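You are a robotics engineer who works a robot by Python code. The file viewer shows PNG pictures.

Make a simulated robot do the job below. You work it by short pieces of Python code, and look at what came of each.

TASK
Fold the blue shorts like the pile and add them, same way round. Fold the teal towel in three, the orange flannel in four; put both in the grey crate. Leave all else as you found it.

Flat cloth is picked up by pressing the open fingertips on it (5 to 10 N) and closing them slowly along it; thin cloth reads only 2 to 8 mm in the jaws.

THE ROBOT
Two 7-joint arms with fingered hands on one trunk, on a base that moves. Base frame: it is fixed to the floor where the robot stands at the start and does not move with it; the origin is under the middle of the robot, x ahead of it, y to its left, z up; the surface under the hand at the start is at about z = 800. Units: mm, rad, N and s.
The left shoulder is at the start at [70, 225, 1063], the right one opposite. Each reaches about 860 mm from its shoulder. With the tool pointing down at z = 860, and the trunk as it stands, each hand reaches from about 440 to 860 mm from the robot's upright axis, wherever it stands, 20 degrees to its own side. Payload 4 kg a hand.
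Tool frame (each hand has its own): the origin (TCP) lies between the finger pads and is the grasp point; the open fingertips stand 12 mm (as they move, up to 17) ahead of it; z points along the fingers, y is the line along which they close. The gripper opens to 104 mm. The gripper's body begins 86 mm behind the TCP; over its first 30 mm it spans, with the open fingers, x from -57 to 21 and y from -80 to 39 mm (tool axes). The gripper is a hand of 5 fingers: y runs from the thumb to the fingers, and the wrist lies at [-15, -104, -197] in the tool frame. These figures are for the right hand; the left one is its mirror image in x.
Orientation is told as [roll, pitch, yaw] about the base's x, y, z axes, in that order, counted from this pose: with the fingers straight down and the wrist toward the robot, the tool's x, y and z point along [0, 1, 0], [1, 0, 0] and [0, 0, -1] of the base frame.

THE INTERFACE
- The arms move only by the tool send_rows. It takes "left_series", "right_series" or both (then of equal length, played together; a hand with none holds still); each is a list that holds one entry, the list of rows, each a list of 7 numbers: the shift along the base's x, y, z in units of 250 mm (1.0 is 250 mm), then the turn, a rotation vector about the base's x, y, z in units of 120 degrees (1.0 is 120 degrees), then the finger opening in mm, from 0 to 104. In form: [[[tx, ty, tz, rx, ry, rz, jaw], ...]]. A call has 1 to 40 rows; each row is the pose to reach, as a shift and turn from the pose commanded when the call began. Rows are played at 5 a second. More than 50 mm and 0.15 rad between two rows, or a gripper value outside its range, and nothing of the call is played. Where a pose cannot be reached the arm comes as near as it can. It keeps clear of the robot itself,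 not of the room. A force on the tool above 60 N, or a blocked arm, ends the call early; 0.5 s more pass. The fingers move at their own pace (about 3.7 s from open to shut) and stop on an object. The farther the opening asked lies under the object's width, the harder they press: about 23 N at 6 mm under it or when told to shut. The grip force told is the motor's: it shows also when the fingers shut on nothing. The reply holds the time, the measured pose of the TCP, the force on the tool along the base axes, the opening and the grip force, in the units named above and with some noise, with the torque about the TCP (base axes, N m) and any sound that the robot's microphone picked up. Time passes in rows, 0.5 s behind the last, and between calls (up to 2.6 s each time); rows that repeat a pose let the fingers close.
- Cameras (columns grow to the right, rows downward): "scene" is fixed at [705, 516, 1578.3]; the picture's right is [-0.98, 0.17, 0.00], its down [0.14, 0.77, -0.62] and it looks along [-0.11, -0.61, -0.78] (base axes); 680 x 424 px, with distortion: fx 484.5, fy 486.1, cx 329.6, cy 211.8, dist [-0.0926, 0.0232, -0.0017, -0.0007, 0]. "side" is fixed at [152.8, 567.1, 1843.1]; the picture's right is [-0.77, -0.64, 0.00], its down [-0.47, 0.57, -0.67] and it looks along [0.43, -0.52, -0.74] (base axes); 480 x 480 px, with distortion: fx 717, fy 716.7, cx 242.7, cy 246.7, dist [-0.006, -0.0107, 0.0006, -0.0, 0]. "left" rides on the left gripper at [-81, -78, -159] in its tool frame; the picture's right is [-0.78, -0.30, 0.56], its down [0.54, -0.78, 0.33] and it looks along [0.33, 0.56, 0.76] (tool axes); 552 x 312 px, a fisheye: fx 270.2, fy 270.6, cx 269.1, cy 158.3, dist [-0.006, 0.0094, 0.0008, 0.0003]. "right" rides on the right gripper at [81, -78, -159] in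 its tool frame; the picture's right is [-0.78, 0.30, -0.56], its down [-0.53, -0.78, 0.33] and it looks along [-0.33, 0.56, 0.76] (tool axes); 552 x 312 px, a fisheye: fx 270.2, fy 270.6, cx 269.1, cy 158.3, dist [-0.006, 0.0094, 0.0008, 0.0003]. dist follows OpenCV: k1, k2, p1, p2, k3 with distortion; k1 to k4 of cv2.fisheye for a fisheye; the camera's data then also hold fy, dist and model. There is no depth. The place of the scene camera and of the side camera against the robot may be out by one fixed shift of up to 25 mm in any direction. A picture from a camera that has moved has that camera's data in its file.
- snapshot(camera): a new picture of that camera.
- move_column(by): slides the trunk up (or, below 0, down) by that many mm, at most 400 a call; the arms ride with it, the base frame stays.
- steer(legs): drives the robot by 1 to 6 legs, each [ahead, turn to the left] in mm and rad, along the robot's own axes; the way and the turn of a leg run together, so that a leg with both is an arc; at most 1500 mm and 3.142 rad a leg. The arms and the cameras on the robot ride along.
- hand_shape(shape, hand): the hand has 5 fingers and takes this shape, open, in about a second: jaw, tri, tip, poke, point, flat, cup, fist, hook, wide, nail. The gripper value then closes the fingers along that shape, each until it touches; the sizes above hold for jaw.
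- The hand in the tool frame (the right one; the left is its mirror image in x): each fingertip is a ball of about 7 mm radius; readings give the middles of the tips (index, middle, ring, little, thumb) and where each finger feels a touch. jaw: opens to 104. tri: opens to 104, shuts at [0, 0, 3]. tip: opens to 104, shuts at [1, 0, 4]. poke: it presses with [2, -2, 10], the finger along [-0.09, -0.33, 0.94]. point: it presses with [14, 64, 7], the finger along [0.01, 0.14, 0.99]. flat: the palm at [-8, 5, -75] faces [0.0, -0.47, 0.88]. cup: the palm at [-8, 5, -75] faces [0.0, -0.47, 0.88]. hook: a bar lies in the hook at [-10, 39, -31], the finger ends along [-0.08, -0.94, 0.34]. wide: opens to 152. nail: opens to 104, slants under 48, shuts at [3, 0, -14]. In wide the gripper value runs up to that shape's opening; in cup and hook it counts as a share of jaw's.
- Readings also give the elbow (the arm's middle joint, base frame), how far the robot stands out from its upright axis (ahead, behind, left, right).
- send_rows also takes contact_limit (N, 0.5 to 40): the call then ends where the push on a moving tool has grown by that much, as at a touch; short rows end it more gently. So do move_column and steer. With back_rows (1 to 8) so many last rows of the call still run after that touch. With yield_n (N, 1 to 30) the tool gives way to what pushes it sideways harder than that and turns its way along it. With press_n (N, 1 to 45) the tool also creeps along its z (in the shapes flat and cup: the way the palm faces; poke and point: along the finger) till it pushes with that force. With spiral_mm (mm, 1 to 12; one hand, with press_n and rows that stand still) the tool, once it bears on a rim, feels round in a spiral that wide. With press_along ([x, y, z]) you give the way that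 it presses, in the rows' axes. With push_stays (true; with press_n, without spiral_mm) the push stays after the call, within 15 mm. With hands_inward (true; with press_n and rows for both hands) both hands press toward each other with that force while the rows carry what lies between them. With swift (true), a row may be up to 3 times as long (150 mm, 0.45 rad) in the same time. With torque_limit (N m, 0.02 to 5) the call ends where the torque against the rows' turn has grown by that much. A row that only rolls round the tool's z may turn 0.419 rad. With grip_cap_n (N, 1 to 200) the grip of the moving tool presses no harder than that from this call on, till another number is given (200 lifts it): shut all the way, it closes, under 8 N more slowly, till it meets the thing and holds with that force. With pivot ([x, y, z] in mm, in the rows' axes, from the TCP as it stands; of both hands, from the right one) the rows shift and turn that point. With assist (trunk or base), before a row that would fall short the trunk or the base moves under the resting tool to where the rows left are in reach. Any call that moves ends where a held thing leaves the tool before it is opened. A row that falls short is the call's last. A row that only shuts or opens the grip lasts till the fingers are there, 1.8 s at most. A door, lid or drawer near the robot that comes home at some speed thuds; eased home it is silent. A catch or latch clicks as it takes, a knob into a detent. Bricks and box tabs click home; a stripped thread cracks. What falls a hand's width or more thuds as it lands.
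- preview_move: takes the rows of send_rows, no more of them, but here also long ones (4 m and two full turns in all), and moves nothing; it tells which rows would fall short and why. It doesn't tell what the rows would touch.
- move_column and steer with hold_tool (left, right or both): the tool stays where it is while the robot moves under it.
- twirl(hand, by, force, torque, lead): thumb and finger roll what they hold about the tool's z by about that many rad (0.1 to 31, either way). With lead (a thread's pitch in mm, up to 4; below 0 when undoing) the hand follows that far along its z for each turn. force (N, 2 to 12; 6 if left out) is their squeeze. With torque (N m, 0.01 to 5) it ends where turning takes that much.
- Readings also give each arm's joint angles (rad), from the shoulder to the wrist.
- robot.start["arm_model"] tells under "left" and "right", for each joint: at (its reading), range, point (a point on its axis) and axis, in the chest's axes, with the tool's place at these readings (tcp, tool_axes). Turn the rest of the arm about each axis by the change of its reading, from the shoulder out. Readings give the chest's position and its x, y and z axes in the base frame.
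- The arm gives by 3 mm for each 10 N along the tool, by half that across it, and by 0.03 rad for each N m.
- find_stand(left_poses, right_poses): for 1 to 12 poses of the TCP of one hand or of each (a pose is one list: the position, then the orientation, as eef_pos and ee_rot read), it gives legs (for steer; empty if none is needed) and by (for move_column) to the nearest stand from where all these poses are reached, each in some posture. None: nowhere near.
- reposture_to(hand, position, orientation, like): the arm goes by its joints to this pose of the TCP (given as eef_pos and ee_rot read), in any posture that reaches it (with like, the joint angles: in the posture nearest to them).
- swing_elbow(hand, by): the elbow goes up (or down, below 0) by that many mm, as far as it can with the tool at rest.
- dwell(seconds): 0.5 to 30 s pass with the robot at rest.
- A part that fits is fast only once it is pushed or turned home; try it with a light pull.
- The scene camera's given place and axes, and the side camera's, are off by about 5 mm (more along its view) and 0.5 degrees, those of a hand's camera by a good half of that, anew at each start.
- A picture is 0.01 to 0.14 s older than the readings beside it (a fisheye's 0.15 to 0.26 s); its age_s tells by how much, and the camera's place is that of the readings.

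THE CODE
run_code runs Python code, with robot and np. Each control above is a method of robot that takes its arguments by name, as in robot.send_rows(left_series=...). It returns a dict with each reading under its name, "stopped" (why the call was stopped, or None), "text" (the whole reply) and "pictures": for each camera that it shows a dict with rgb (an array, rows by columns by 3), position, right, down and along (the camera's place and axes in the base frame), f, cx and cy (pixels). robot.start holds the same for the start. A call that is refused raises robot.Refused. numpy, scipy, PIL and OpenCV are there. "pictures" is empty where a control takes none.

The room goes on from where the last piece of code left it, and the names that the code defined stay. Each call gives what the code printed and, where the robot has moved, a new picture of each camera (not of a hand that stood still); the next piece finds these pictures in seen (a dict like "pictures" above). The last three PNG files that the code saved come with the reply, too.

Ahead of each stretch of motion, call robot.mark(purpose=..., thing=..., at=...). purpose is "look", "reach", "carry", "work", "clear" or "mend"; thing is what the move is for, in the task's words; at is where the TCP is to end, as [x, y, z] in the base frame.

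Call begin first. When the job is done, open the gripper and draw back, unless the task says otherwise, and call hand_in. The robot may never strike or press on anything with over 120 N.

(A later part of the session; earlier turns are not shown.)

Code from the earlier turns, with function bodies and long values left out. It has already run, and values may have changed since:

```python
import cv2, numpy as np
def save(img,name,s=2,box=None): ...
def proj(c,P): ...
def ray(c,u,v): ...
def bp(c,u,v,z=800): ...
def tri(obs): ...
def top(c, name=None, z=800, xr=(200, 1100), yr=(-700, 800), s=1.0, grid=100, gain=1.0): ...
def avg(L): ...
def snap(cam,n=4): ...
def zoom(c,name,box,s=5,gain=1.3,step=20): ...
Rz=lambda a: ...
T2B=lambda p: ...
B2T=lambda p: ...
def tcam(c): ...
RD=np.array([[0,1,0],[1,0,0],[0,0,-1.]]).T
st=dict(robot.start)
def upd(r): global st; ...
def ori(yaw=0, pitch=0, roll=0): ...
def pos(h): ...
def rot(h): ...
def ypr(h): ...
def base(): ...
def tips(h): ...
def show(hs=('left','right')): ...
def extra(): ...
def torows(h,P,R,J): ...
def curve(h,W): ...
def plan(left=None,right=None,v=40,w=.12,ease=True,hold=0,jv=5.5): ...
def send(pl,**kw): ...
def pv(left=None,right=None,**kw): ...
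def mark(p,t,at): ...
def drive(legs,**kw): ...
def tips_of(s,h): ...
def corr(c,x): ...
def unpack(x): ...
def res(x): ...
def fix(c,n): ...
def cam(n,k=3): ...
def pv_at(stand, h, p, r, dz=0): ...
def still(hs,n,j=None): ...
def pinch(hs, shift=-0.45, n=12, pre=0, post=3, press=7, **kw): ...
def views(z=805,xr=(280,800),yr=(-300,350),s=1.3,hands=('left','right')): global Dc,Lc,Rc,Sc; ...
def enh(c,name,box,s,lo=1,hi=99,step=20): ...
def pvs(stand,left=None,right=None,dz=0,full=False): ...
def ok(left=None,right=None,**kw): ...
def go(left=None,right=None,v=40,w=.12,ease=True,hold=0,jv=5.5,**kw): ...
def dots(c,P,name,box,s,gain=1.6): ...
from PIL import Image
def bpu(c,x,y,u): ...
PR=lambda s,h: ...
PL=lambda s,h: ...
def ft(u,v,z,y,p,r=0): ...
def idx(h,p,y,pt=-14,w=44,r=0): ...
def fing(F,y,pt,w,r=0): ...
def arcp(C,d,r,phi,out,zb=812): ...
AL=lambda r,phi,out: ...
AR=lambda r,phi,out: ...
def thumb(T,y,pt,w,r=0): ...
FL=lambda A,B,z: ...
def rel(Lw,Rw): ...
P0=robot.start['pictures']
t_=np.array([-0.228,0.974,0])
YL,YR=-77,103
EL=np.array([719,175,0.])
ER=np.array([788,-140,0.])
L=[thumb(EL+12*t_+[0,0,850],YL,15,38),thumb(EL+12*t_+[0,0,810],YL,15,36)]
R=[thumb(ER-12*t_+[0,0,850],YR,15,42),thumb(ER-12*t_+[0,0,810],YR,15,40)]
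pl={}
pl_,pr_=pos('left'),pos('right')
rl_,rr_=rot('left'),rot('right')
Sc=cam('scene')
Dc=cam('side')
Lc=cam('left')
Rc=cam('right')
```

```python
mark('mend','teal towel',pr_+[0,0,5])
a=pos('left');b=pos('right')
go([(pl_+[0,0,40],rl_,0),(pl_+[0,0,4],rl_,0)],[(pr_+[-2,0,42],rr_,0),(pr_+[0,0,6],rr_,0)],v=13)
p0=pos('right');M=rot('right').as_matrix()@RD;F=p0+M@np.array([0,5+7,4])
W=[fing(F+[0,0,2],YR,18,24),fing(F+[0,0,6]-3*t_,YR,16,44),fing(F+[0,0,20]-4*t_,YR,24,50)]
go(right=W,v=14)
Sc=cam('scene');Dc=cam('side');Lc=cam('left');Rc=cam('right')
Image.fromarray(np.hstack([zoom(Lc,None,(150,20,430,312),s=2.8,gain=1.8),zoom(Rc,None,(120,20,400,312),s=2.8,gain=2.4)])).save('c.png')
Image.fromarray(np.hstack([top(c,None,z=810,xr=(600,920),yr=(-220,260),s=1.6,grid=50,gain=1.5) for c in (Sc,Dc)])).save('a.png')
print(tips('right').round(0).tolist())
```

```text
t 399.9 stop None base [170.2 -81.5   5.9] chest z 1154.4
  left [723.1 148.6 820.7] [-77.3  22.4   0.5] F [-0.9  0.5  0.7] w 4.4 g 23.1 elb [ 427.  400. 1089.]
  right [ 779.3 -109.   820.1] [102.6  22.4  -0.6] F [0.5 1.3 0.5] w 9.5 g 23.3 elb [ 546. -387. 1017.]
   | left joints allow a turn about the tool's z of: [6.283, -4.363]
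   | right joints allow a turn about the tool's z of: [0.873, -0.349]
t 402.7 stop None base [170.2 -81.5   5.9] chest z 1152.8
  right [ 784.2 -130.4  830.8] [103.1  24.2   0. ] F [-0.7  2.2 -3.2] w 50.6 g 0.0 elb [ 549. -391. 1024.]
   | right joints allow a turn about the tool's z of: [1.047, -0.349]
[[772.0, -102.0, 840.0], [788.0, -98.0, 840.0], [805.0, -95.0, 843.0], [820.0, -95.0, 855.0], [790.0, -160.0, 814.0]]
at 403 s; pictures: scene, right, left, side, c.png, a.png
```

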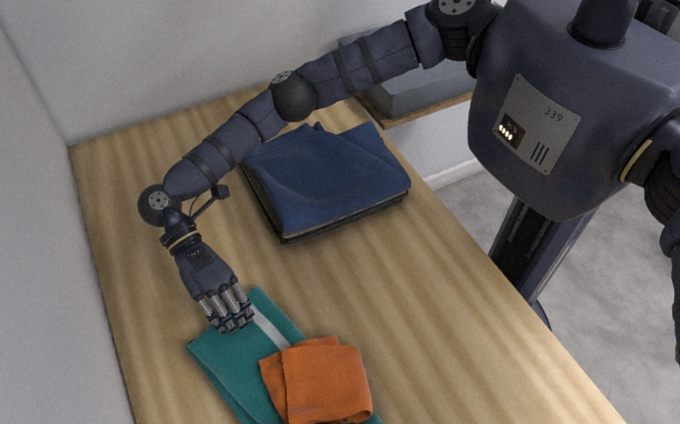

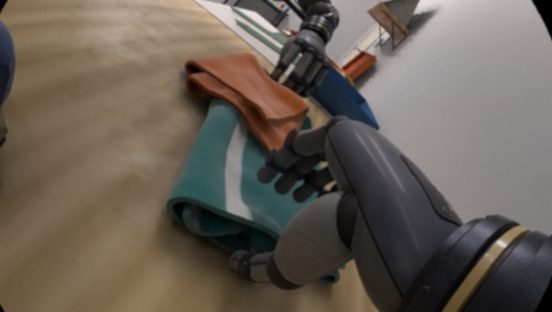

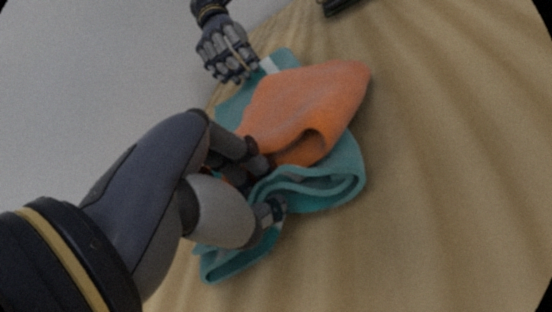

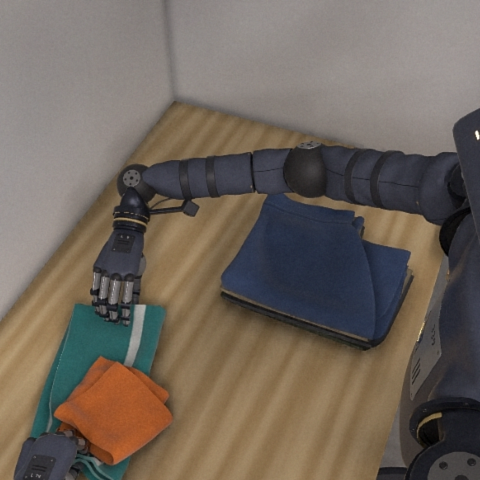

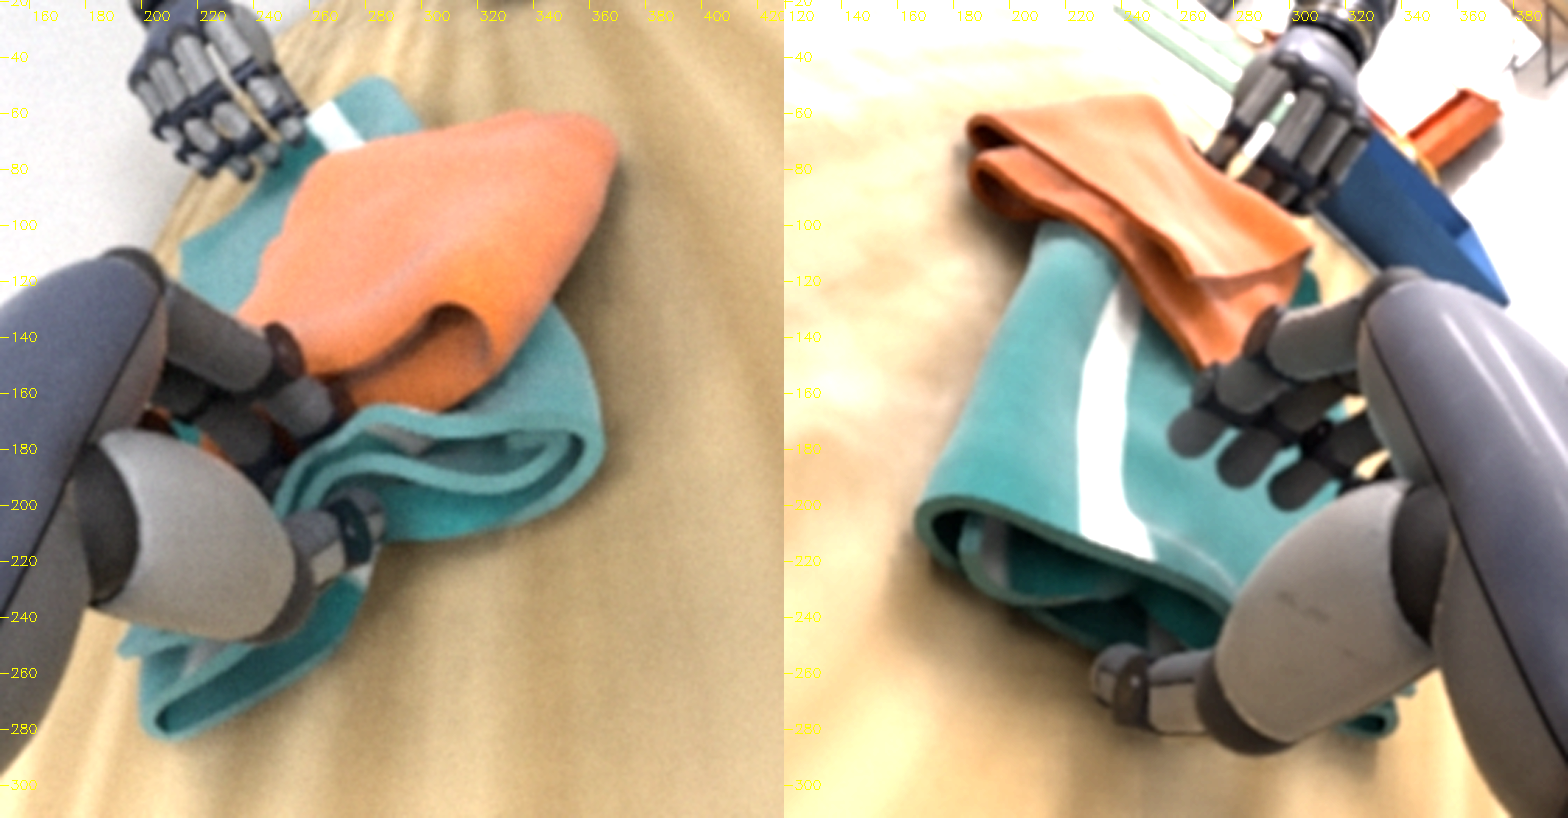

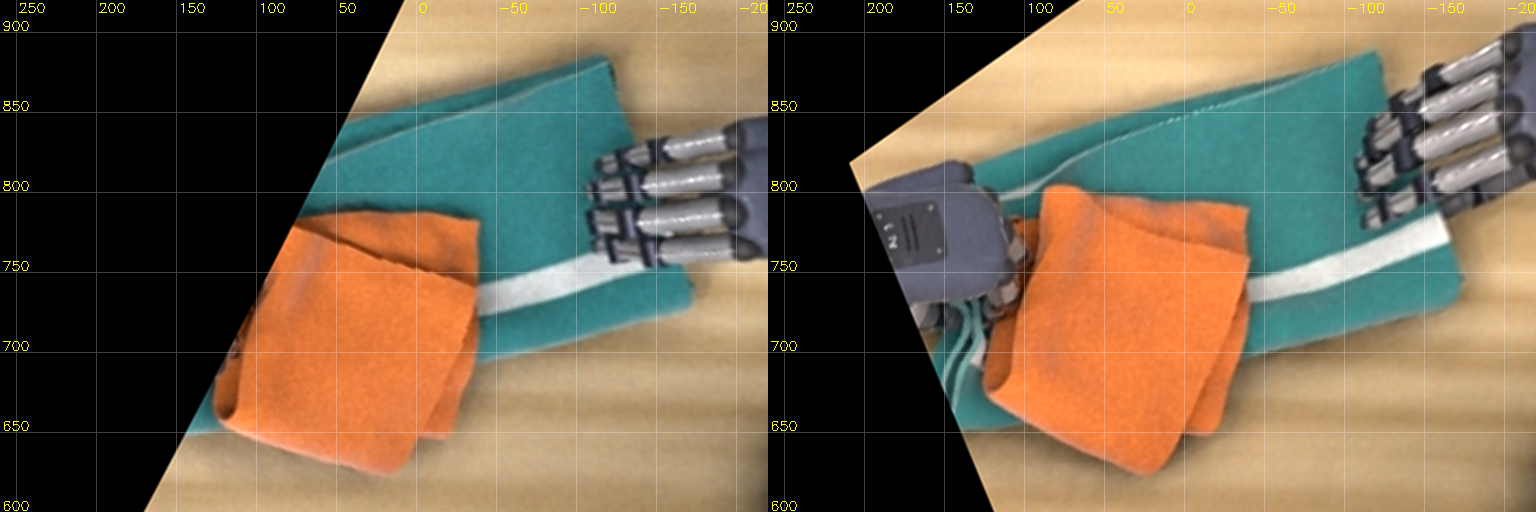

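```python
B=[bp(Rc,x,y,802) for x,y in [(185,229),(207,241),(230,252)]];print(np.round(B))
d=(B[2]-B[1]);d/=np.linalg.norm(d);ER=B[2]+d*(790-B[2][0])/d[0];ER[2]=0;print(ER)
assert -156<ER[1]<-132
T0=ER-13*t_+[0,0,808.5]
mark('mend','teal towel',thumb(T0,YR,12,58)[0])
go(right=[thumb(T0+[0,0,2],YR,18,58),thumb(T0,YR,12,58)],v=14,w=.08)
h='right';w0=58;M=ori(YR,12).as_matrix()@RD;F=pos(h)+M@np.array([0,w0/2+7,4]);W=[(pos(h),rot(h),w0)]*3
for i in range(1,15):
    w_=w0*(1-i/14);we=max(w_,15);pt=np.degrees(np.arcsin(14.3/(we+15)));a=fing(F,YR,pt,we);W.append((a[0],a[1],w_))
W+=[W[-1]]*3
send({'right_series':[torows(h,[a[0] for a in W],[a[1] for a in W],[a[2] for a in W])]},press_n=9);show();extra()
print(tips('right').round(0).tolist())
Lc=cam('left');Rc=cam('right')
Image.fromarray(zoom(Rc,None,(150,120,400,312),s=4,gain=2.6)).save('c.png')
```

```text
[[ 749. -161.  802.]
 [ 766. -157.  802.]
 [ 785. -152.  802.]]
[ 790.         -151.02381036    0.        ]
t 404.1 stop None base [170.2 -81.5   5.9] chest z 1152.9
  right [ 785.3 -128.9  819.9] [103.2  12.   -0. ] F [-0.8  0.4  1.3] w 57.2 g 0.2 elb [ 553. -393. 1037.]
   | right_touch: [-, -, -, -, [3.8, -39.7, 11.6]]
   | right joints allow a turn about the tool's z of: [0.873, -0.524]
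t 408.8 stop None base [170.2 -81.5   5.9] chest z 1152.9
  left [722.3 148.4 820.5] [-77.3  22.3   0.6] F [ 1.5 -2.2  2. ] w 4.4 g 23.2 elb [ 427.  400. 1088.]
  right [ 780.  -104.8  811. ] [102.8  29.   -0.3] F [ 1.3 -2.9  8.1] w 14.3 g 23.1 elb [ 546. -369. 1005.]
   | left_mean force: [2.03, -1.62, 1.97]
   | right_mean force: [1.47, -2.74, 8.17]
   | right_touch: [-, -, -, -, [4.8, -6.9, 8.8]]
   | right joints allow a turn about the tool's z of: [1.047, -0.175]
[[771.0, -89.0, 816.0], [788.0, -87.0, 816.0], [805.0, -90.0, 817.0], [821.0, -91.0, 827.0], [780.0, -108.0, 809.0]]
at 409 s; pictures: scene, right, side, c.png
```

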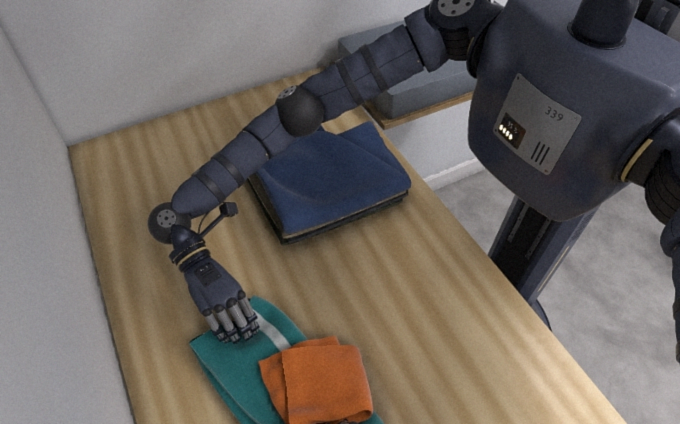

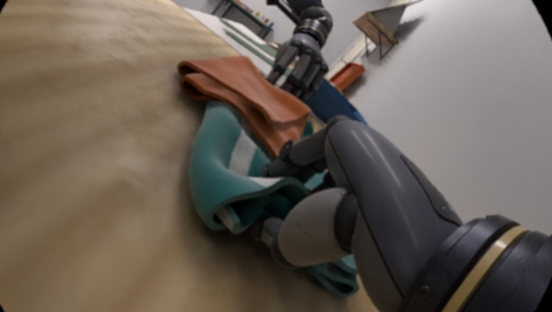

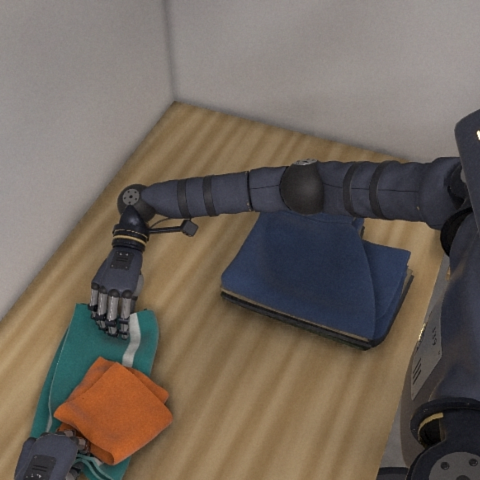

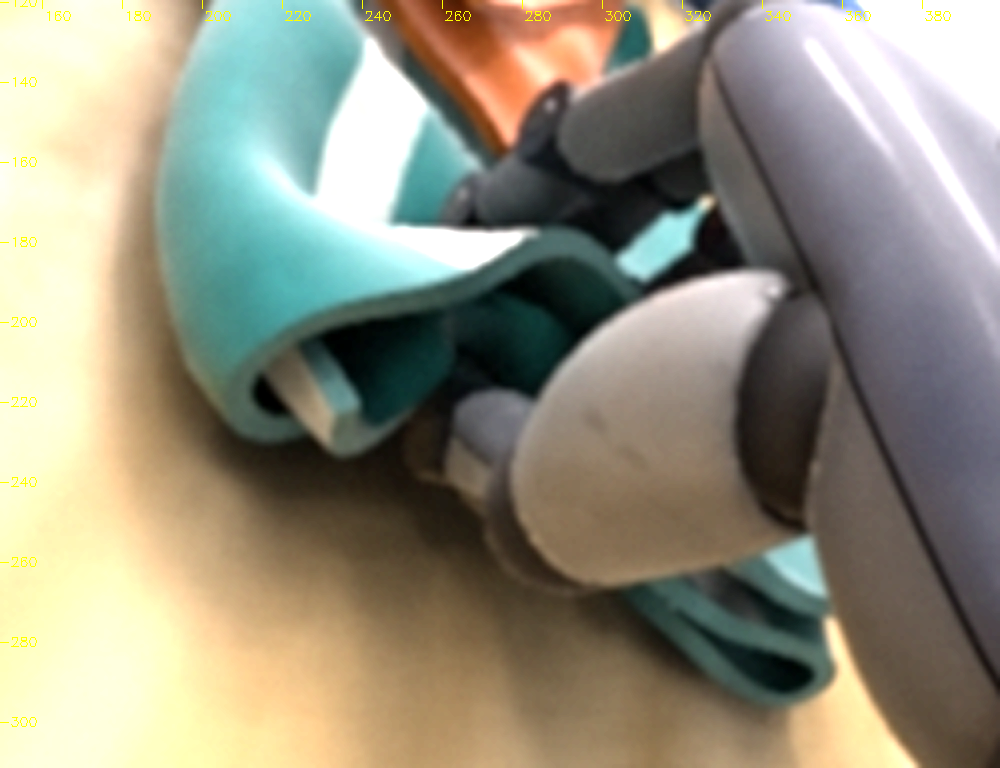

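```python
pl_,pr_=pos('left'),pos('right');rl_,rr_=rot('left'),rot('right')
mark('carry','teal towel and orange flannel',[pr_[0],pr_[1],915])
go([(np.r_[pl_[:2],838],rl_,0),(np.r_[pl_[:2],915],ori(YL,20),0)],[(np.r_[pr_[:2],836],rr_,0),(np.r_[pr_[:2],915]-2*t_,ori(YR,22),0)],v=15)
Sc=cam('scene');Dc=cam('side');Lc=cam('left');Rc=cam('right')
Image.fromarray(np.hstack([zoom(Lc,None,(150,20,430,312),s=2.8,gain=1.8),zoom(Rc,None,(120,20,400,312),s=2.8,gain=2)])).save('c.png')
Image.fromarray(np.hstack([zoom(Dc,None,(0,270,200,480),s=3.6,gain=1.6),zoom(Sc,None,(160,214,400,424),s=3.6,gain=1.5)])).save('a.png')
```

```text
t 411.1 stop None base [170.2 -81.5   5.9] chest z 1153.5
  left [723.  148.3 913.8] [-76.9  20.2  -0.2] F [ 0.5 -1.2 -0.6] w 4.4 g 22.8 elb [ 419.  414. 1150.]
  right [ 779.3 -105.8  907.9] [103.   21.7   0.5] F [-0.1  1.4 -3. ] w 11.7 g 23.2 elb [ 555. -404. 1053.]
   | left joints allow a turn about the tool's z of: [5.236, -0.873]
   | right joints allow a turn about the tool's z of: [4.189, -0.698]
at 412 s; pictures: scene, right, left, side, c.png, a.png
```

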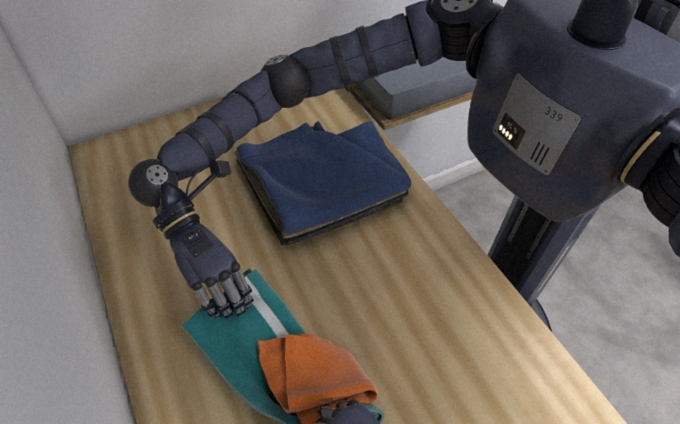

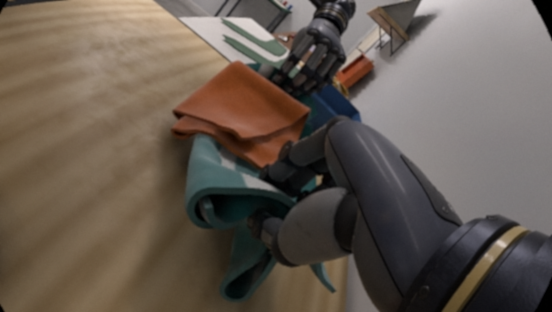

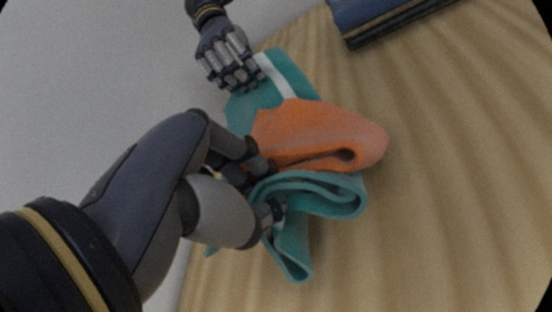

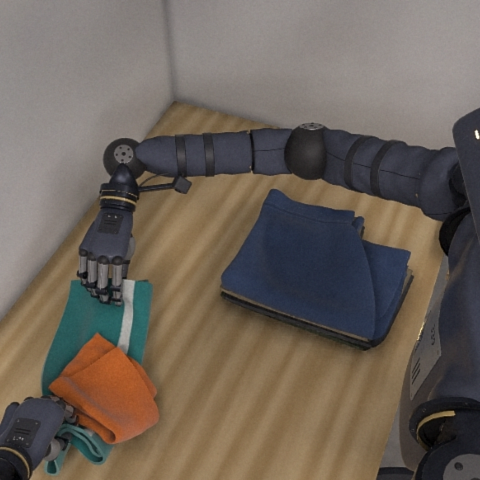

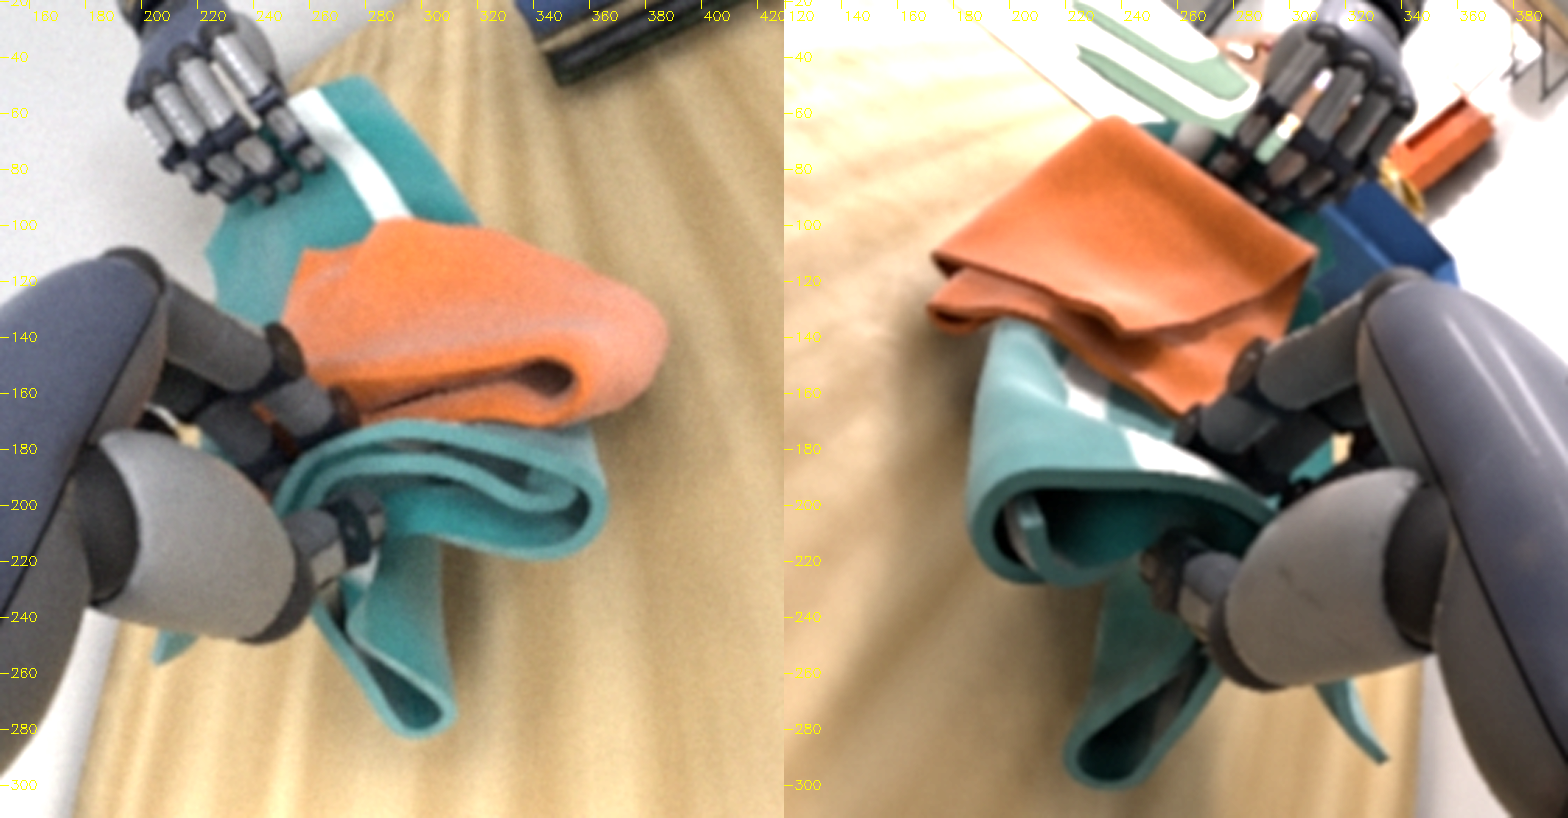

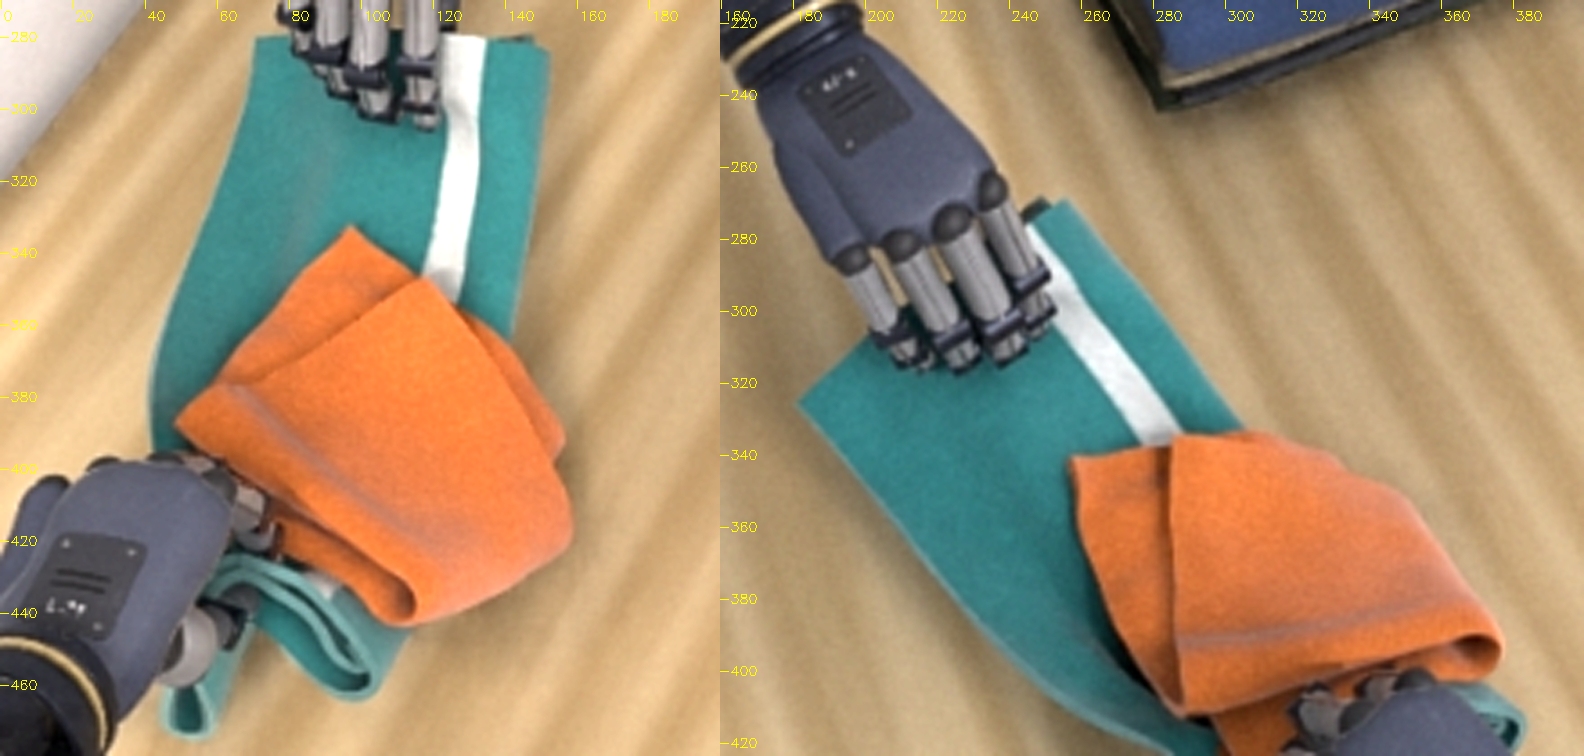

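```python
n_=np.array([0.974,0.228,0])
for n,P in dict(farwing=[(Dc,52,475),(Lc,298,281)],nearfold=[(Dc,103,464),(Lc,362,212)],flannel=[(Dc,158,418),(Lc,387,140),(Sc,378,395)],flannel2=[(Dc,156,392),(Rc,171,133)],topcornerR=[(Dc,71,280),(Sc,181,326),(Rc,335,292)]).items():
    X,er=tri(P);print(n,X.round(0),np.round(er,1),'across',round(float((X-pos('left'))@n_)))
Image.fromarray(np.hstack([P0['right']['rgb'],P0['left']['rgb']])).resize((1656,468),Image.BICUBIC).save('a.png')
b=base();hd=np.radians(b[2]);fw=np.array([np.cos(hd),np.sin(hd),0]);lf=np.array([-np.sin(hd),np.cos(hd),0])
sep=np.linalg.norm((pos('left')-pos('right'))[:2]);print(sep)
C=np.array([b[0],b[1],1020])+fw*480
L=[(pos('left')+[-15,-4,65],ori(-78,17),0),(C+lf*sep/2,ori(b[2]-90,10),0)];R=[(pos('right')+[-15,-4,72],ori(102,18),0),(C-lf*sep/2,ori(b[2]+90,10),0)]
print(ok(L,R,v=25))
```

```text
farwing [717. 198. 887.] [1. 1.] across 5
nearfold [670. 148. 866.] [3.3 3.3] across -51
flannel [636.  86. 867.] [32.5  3.6 30.8] across -99
flannel2 [666.  -5. 825.] [1.6 1.6] across -90
topcornerR [ 874. -111.  893.] [0.2 1.4 1.5] across 88
260.2150264684958
True
at 412 s; pictures: scene, side, a.png
```

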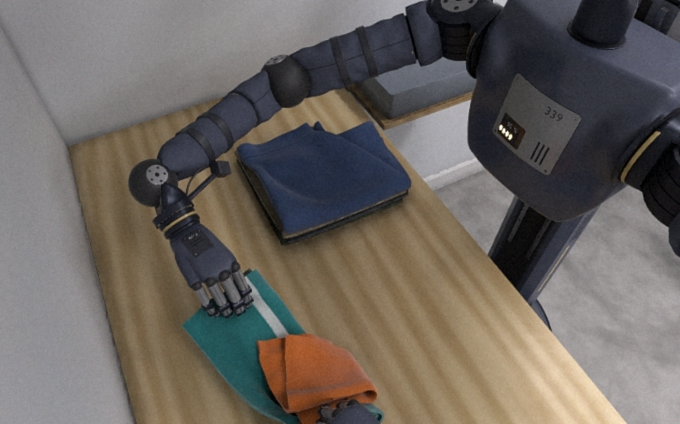

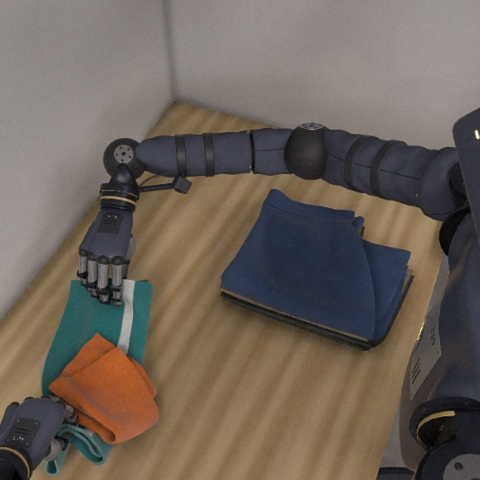

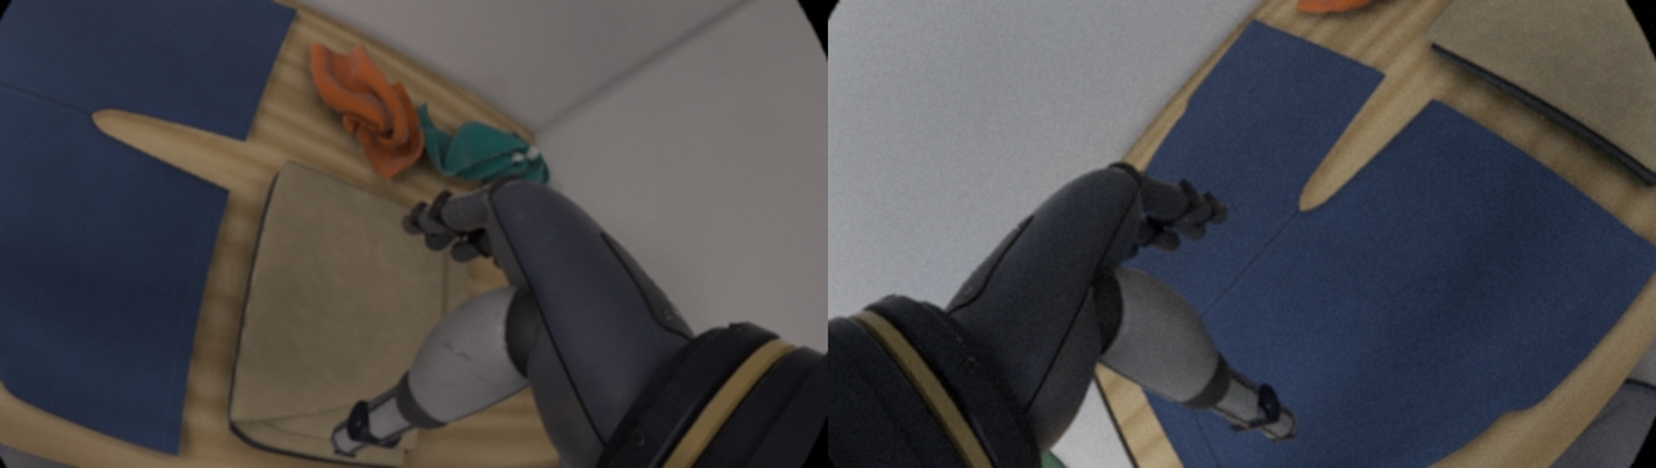

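```python
C=np.array([b[0],b[1],1028])+fw*490
L=[(pos('left')+[-15,-4,65],ori(-78,18),0),(C+lf*sep/2,ori(b[2]-90,13),0)];R=[(pos('right')+[-15,-4,72],ori(102,19),0),(C-lf*sep/2,ori(b[2]+90,13),0)]
mark('carry','teal towel and orange flannel',(520,-490,1028))
go(L,R,v=22)
print(st['stands out'])
assert st['left_gripper_width']>2 and st['right_gripper_width']>6
drive([[-75,np.radians(-38)]]);show()
Sc=cam('scene');Dc=cam('side');Lc=cam('left');Rc=cam('right')
Image.fromarray(np.clip(np.hstack([Lc['rgb'],Rc['rgb']])*1.5,0,255).astype(np.uint8)).resize((1656,468),Image.BICUBIC).save('a.png')
```

```text
t 414.9 stop None base [170.2 -81.5   5.9] chest z 1153.7
  left [ 644.8   98.2 1028.4] [-84.3  13.2   0. ] F [ 0.4 -0.7 -0.2] w 4.2 g 23.2 elb [ 392.  424. 1224.]
  right [ 670.8 -160.2 1027.2] [96.3 12.9  0.1] F [ 0.1  0.5 -1.5] w 10.8 g 23.0 elb [ 496. -521. 1113.]
   | left joints allow a turn about the tool's z of: [5.585, -0.698]
   | right joints allow a turn about the tool's z of: [3.491, -2.443]
[560.0, 270.0, 550.0, 550.0]
t 423.6 stop None base [ 93.7 -64.1 -33. ] chest z 1153.7
  left [ 578.1 -221.1 1028.2] [-122.9   13.2    0. ] F [-0.9 -0.5 -0.6] w 3.7 g 23.1 elb [ 586.  192. 1224.]
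  right [ 437.7 -439.5 1027.9] [57.5 12.9 -0.2] F [ 0.4  1.3 -0.9] w 9.9 g 23.0 elb [  75. -612. 1113.]
t 423.6 stop None base [ 93.7 -64.1 -33. ] chest z 1153.7
  left [ 578.1 -221.1 1028.2] [-122.9   13.2    0. ] F [-0.9 -0.5 -0.6] w 3.7 g 23.1 elb [ 586.  192. 1224.]
  right [ 437.7 -439.5 1027.9] [57.5 12.9 -0.2] F [ 0.4  1.3 -0.9] w 9.9 g 23.0 elb [  75. -612. 1113.]
at 424 s; pictures: scene, right, left, side, a.png
```

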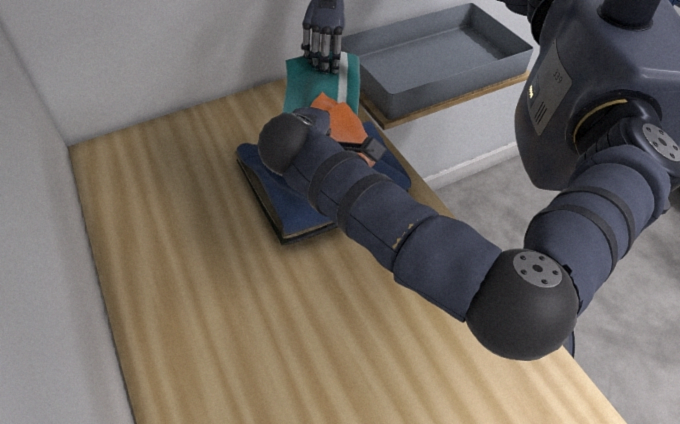

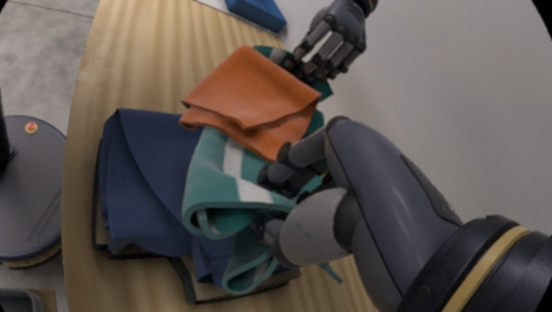

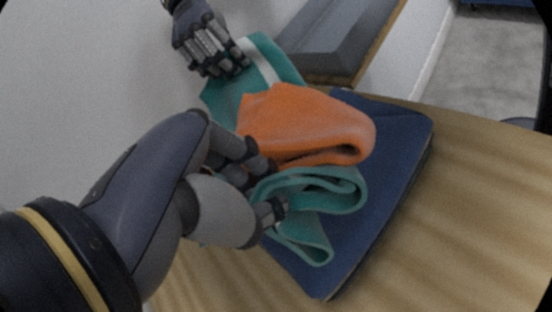

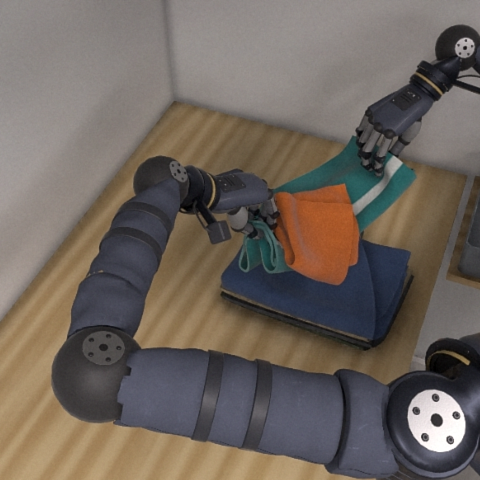

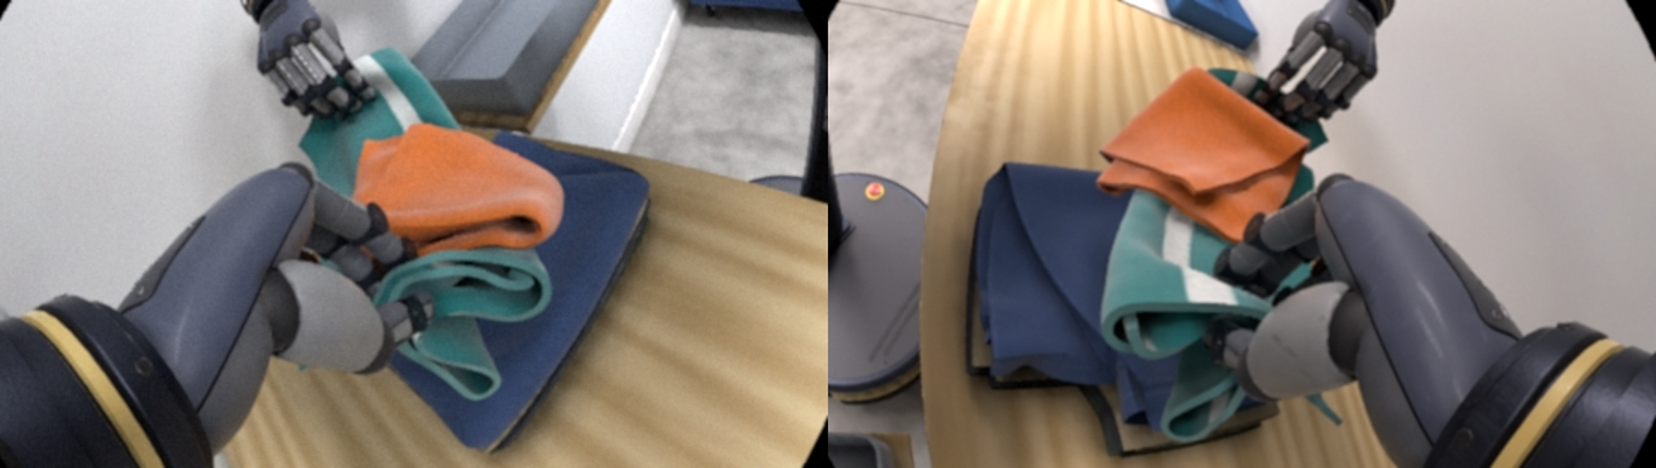

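```python
mark('carry','teal towel and orange flannel',(-55,-530,1028))
drive([[-32,np.radians(-56)]]);show()
Sc=cam('scene');Dc=cam('side');Lc=cam('left');Rc=cam('right')
Image.fromarray(np.clip(np.hstack([Lc['rgb'],Rc['rgb']])*1.5,0,255).astype(np.uint8)).resize((1656,468),Image.BICUBIC).save('a.png')
Image.fromarray(np.hstack([top(c,None,z=879,xr=(-220,320),yr=(-780,-400),s=1.35,grid=50,gain=1.7) for c in (Sc,Lc,Rc)])).save('b.png')
```

```text
t 436.3 stop None base [ 79.6 -33.1 -89.9] chest z 1153.7
  left [ 206.  -525.6 1028. ] [179.7  13.2   0. ] F [-1.6 -0.9 -1.6] w 3.3 g 23.3 elb [ 557. -308. 1224.]
  right [ -53.6 -525.1 1027.7] [ 0.1 12.8 -0.1] F [ 2.3  1.  -2.1] w 8.8 g 23.2 elb [-395. -312. 1113.]
t 436.3 stop None base [ 79.6 -33.1 -89.9] chest z 1153.7
  left [ 206.  -525.6 1028. ] [179.7  13.2   0. ] F [-1.6 -0.9 -1.6] w 3.3 g 23.3 elb [ 557. -308. 1224.]
  right [ -53.6 -525.1 1027.7] [ 0.1 12.8 -0.1] F [ 2.3  1.  -2.1] w 8.8 g 23.2 elb [-395. -312. 1113.]
at 437 s; pictures: scene, right, left, side, a.png, b.png
```

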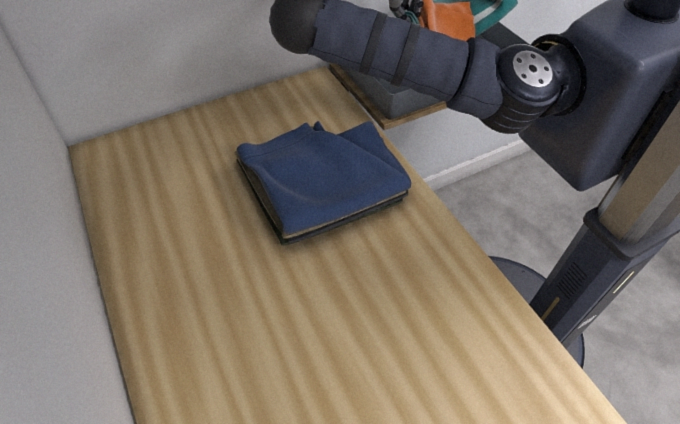

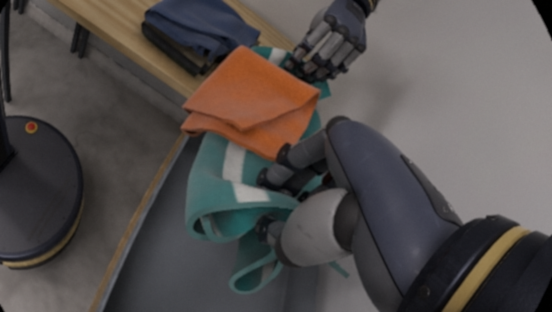

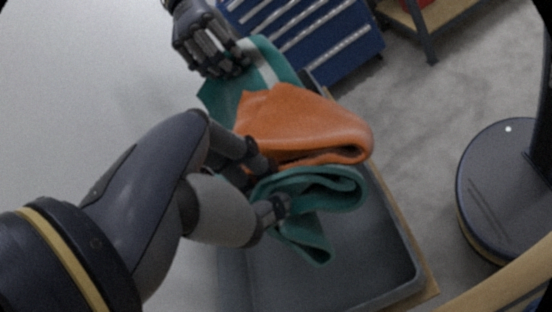

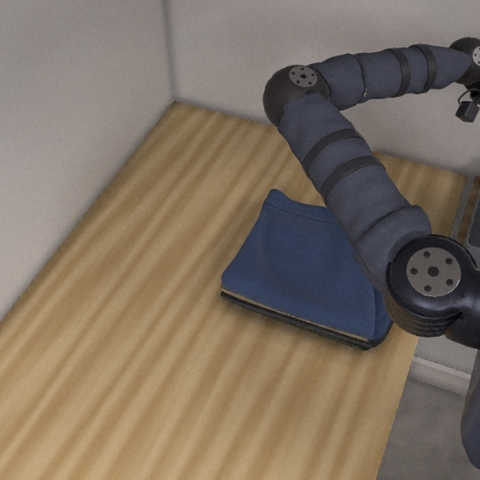

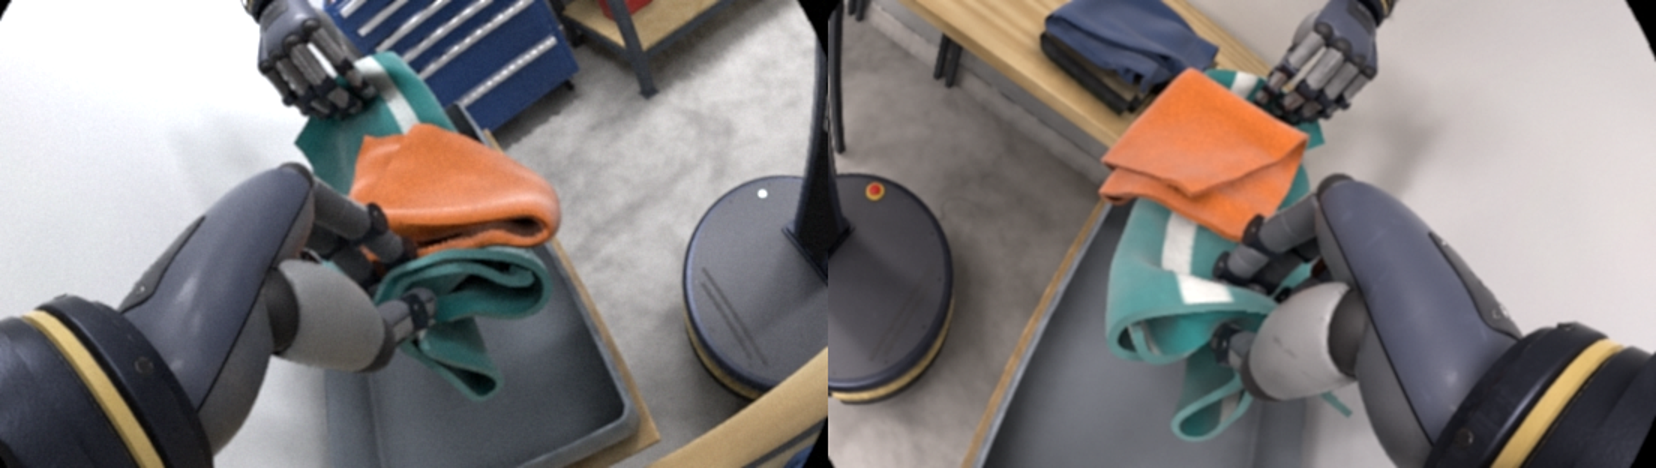

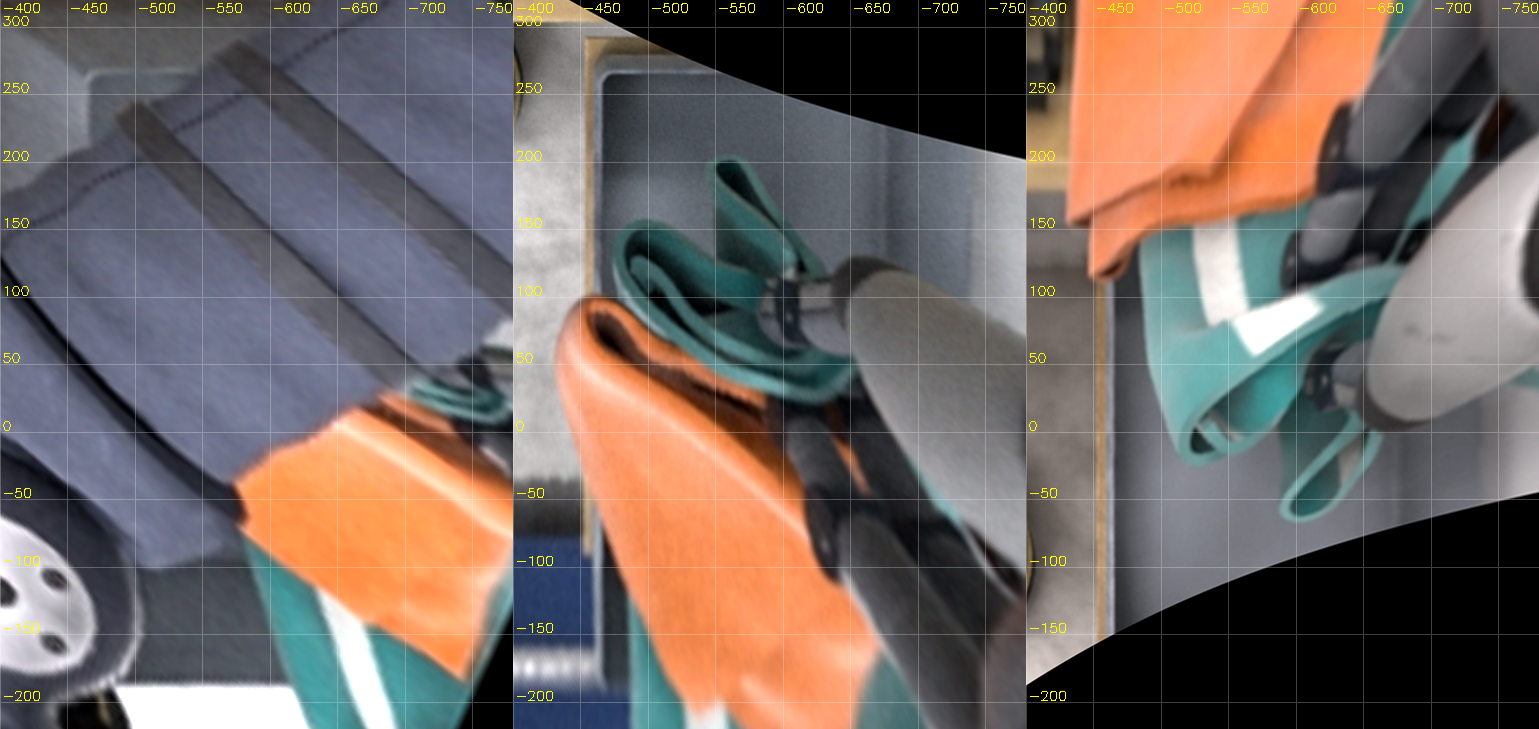

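```python
print('rim right corners',bp(Sc,532,46,879).round(0),bp(Sc,473,3,879).round(0))
print('chest foot',bp(Lc,383,57,0).round(0),bp(Lc,325,87,40).round(0))
print('far rim',bp(Lc,218,270,879).round(0),'far floor',bp(Lc,248,290,803).round(0),bp(Rc,287,295,803).round(0),bp(Rc,318,290,879).round(0))
uL=181;uR=uL-sep
def both(v_,z,pt,j=0): return (np.array([uL,v_,z]),ori(180,pt),j),(np.array([uR,v_,z]),ori(0,pt),j)
Wp=[both(-600,1010,11),both(-648,965,8),both(-656,918,6)]
L=[w_[0] for w_ in Wp];R=[w_[1] for w_ in Wp]
mark('carry','teal towel and orange flannel',R[-1][0])
go(L,R,v=18)
Sc=cam('scene');Dc=cam('side');Lc=cam('left');Rc=cam('right')
Image.fromarray(np.hstack([zoom(Lc,None,(150,0,450,312),s=2.6,gain=2),zoom(Rc,None,(100,0,400,312),s=2.6,gain=2)])).save('c.png')
```

```text
rim right corners [-188. -475.  879.] [-188. -729.  879.]
chest foot [-1217.    -6.     0.] [-1266.  -475.    40.]
far rim [ 142. -736.  879.] far floor [ 160. -743.  803.] [ -12. -742.  803.] [ -17. -740.  879.]
t 440.6 stop None base [ 79.6 -33.1 -89.9] chest z 1153.9
  left [ 181.  -656.   918.4] [-1.799e+02  6.200e+00  1.000e-01] F [-1.5 -0.1  0.1] w 3.3 g 23.2 elb [ 448. -402. 1171.]
  right [ -79.1 -655.4  918.4] [ 0.1  6.3 -0.1] F [ 2.   0.3 -1.2] w 8.8 g 22.6 elb [-310. -379. 1085.]
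   | left joints allow a turn about the tool's z of: [0.698, -0.873]
   | right joints allow a turn about the tool's z of: [4.014, -0.698]
at 441 s; pictures: scene, right, left, side, c.png
```

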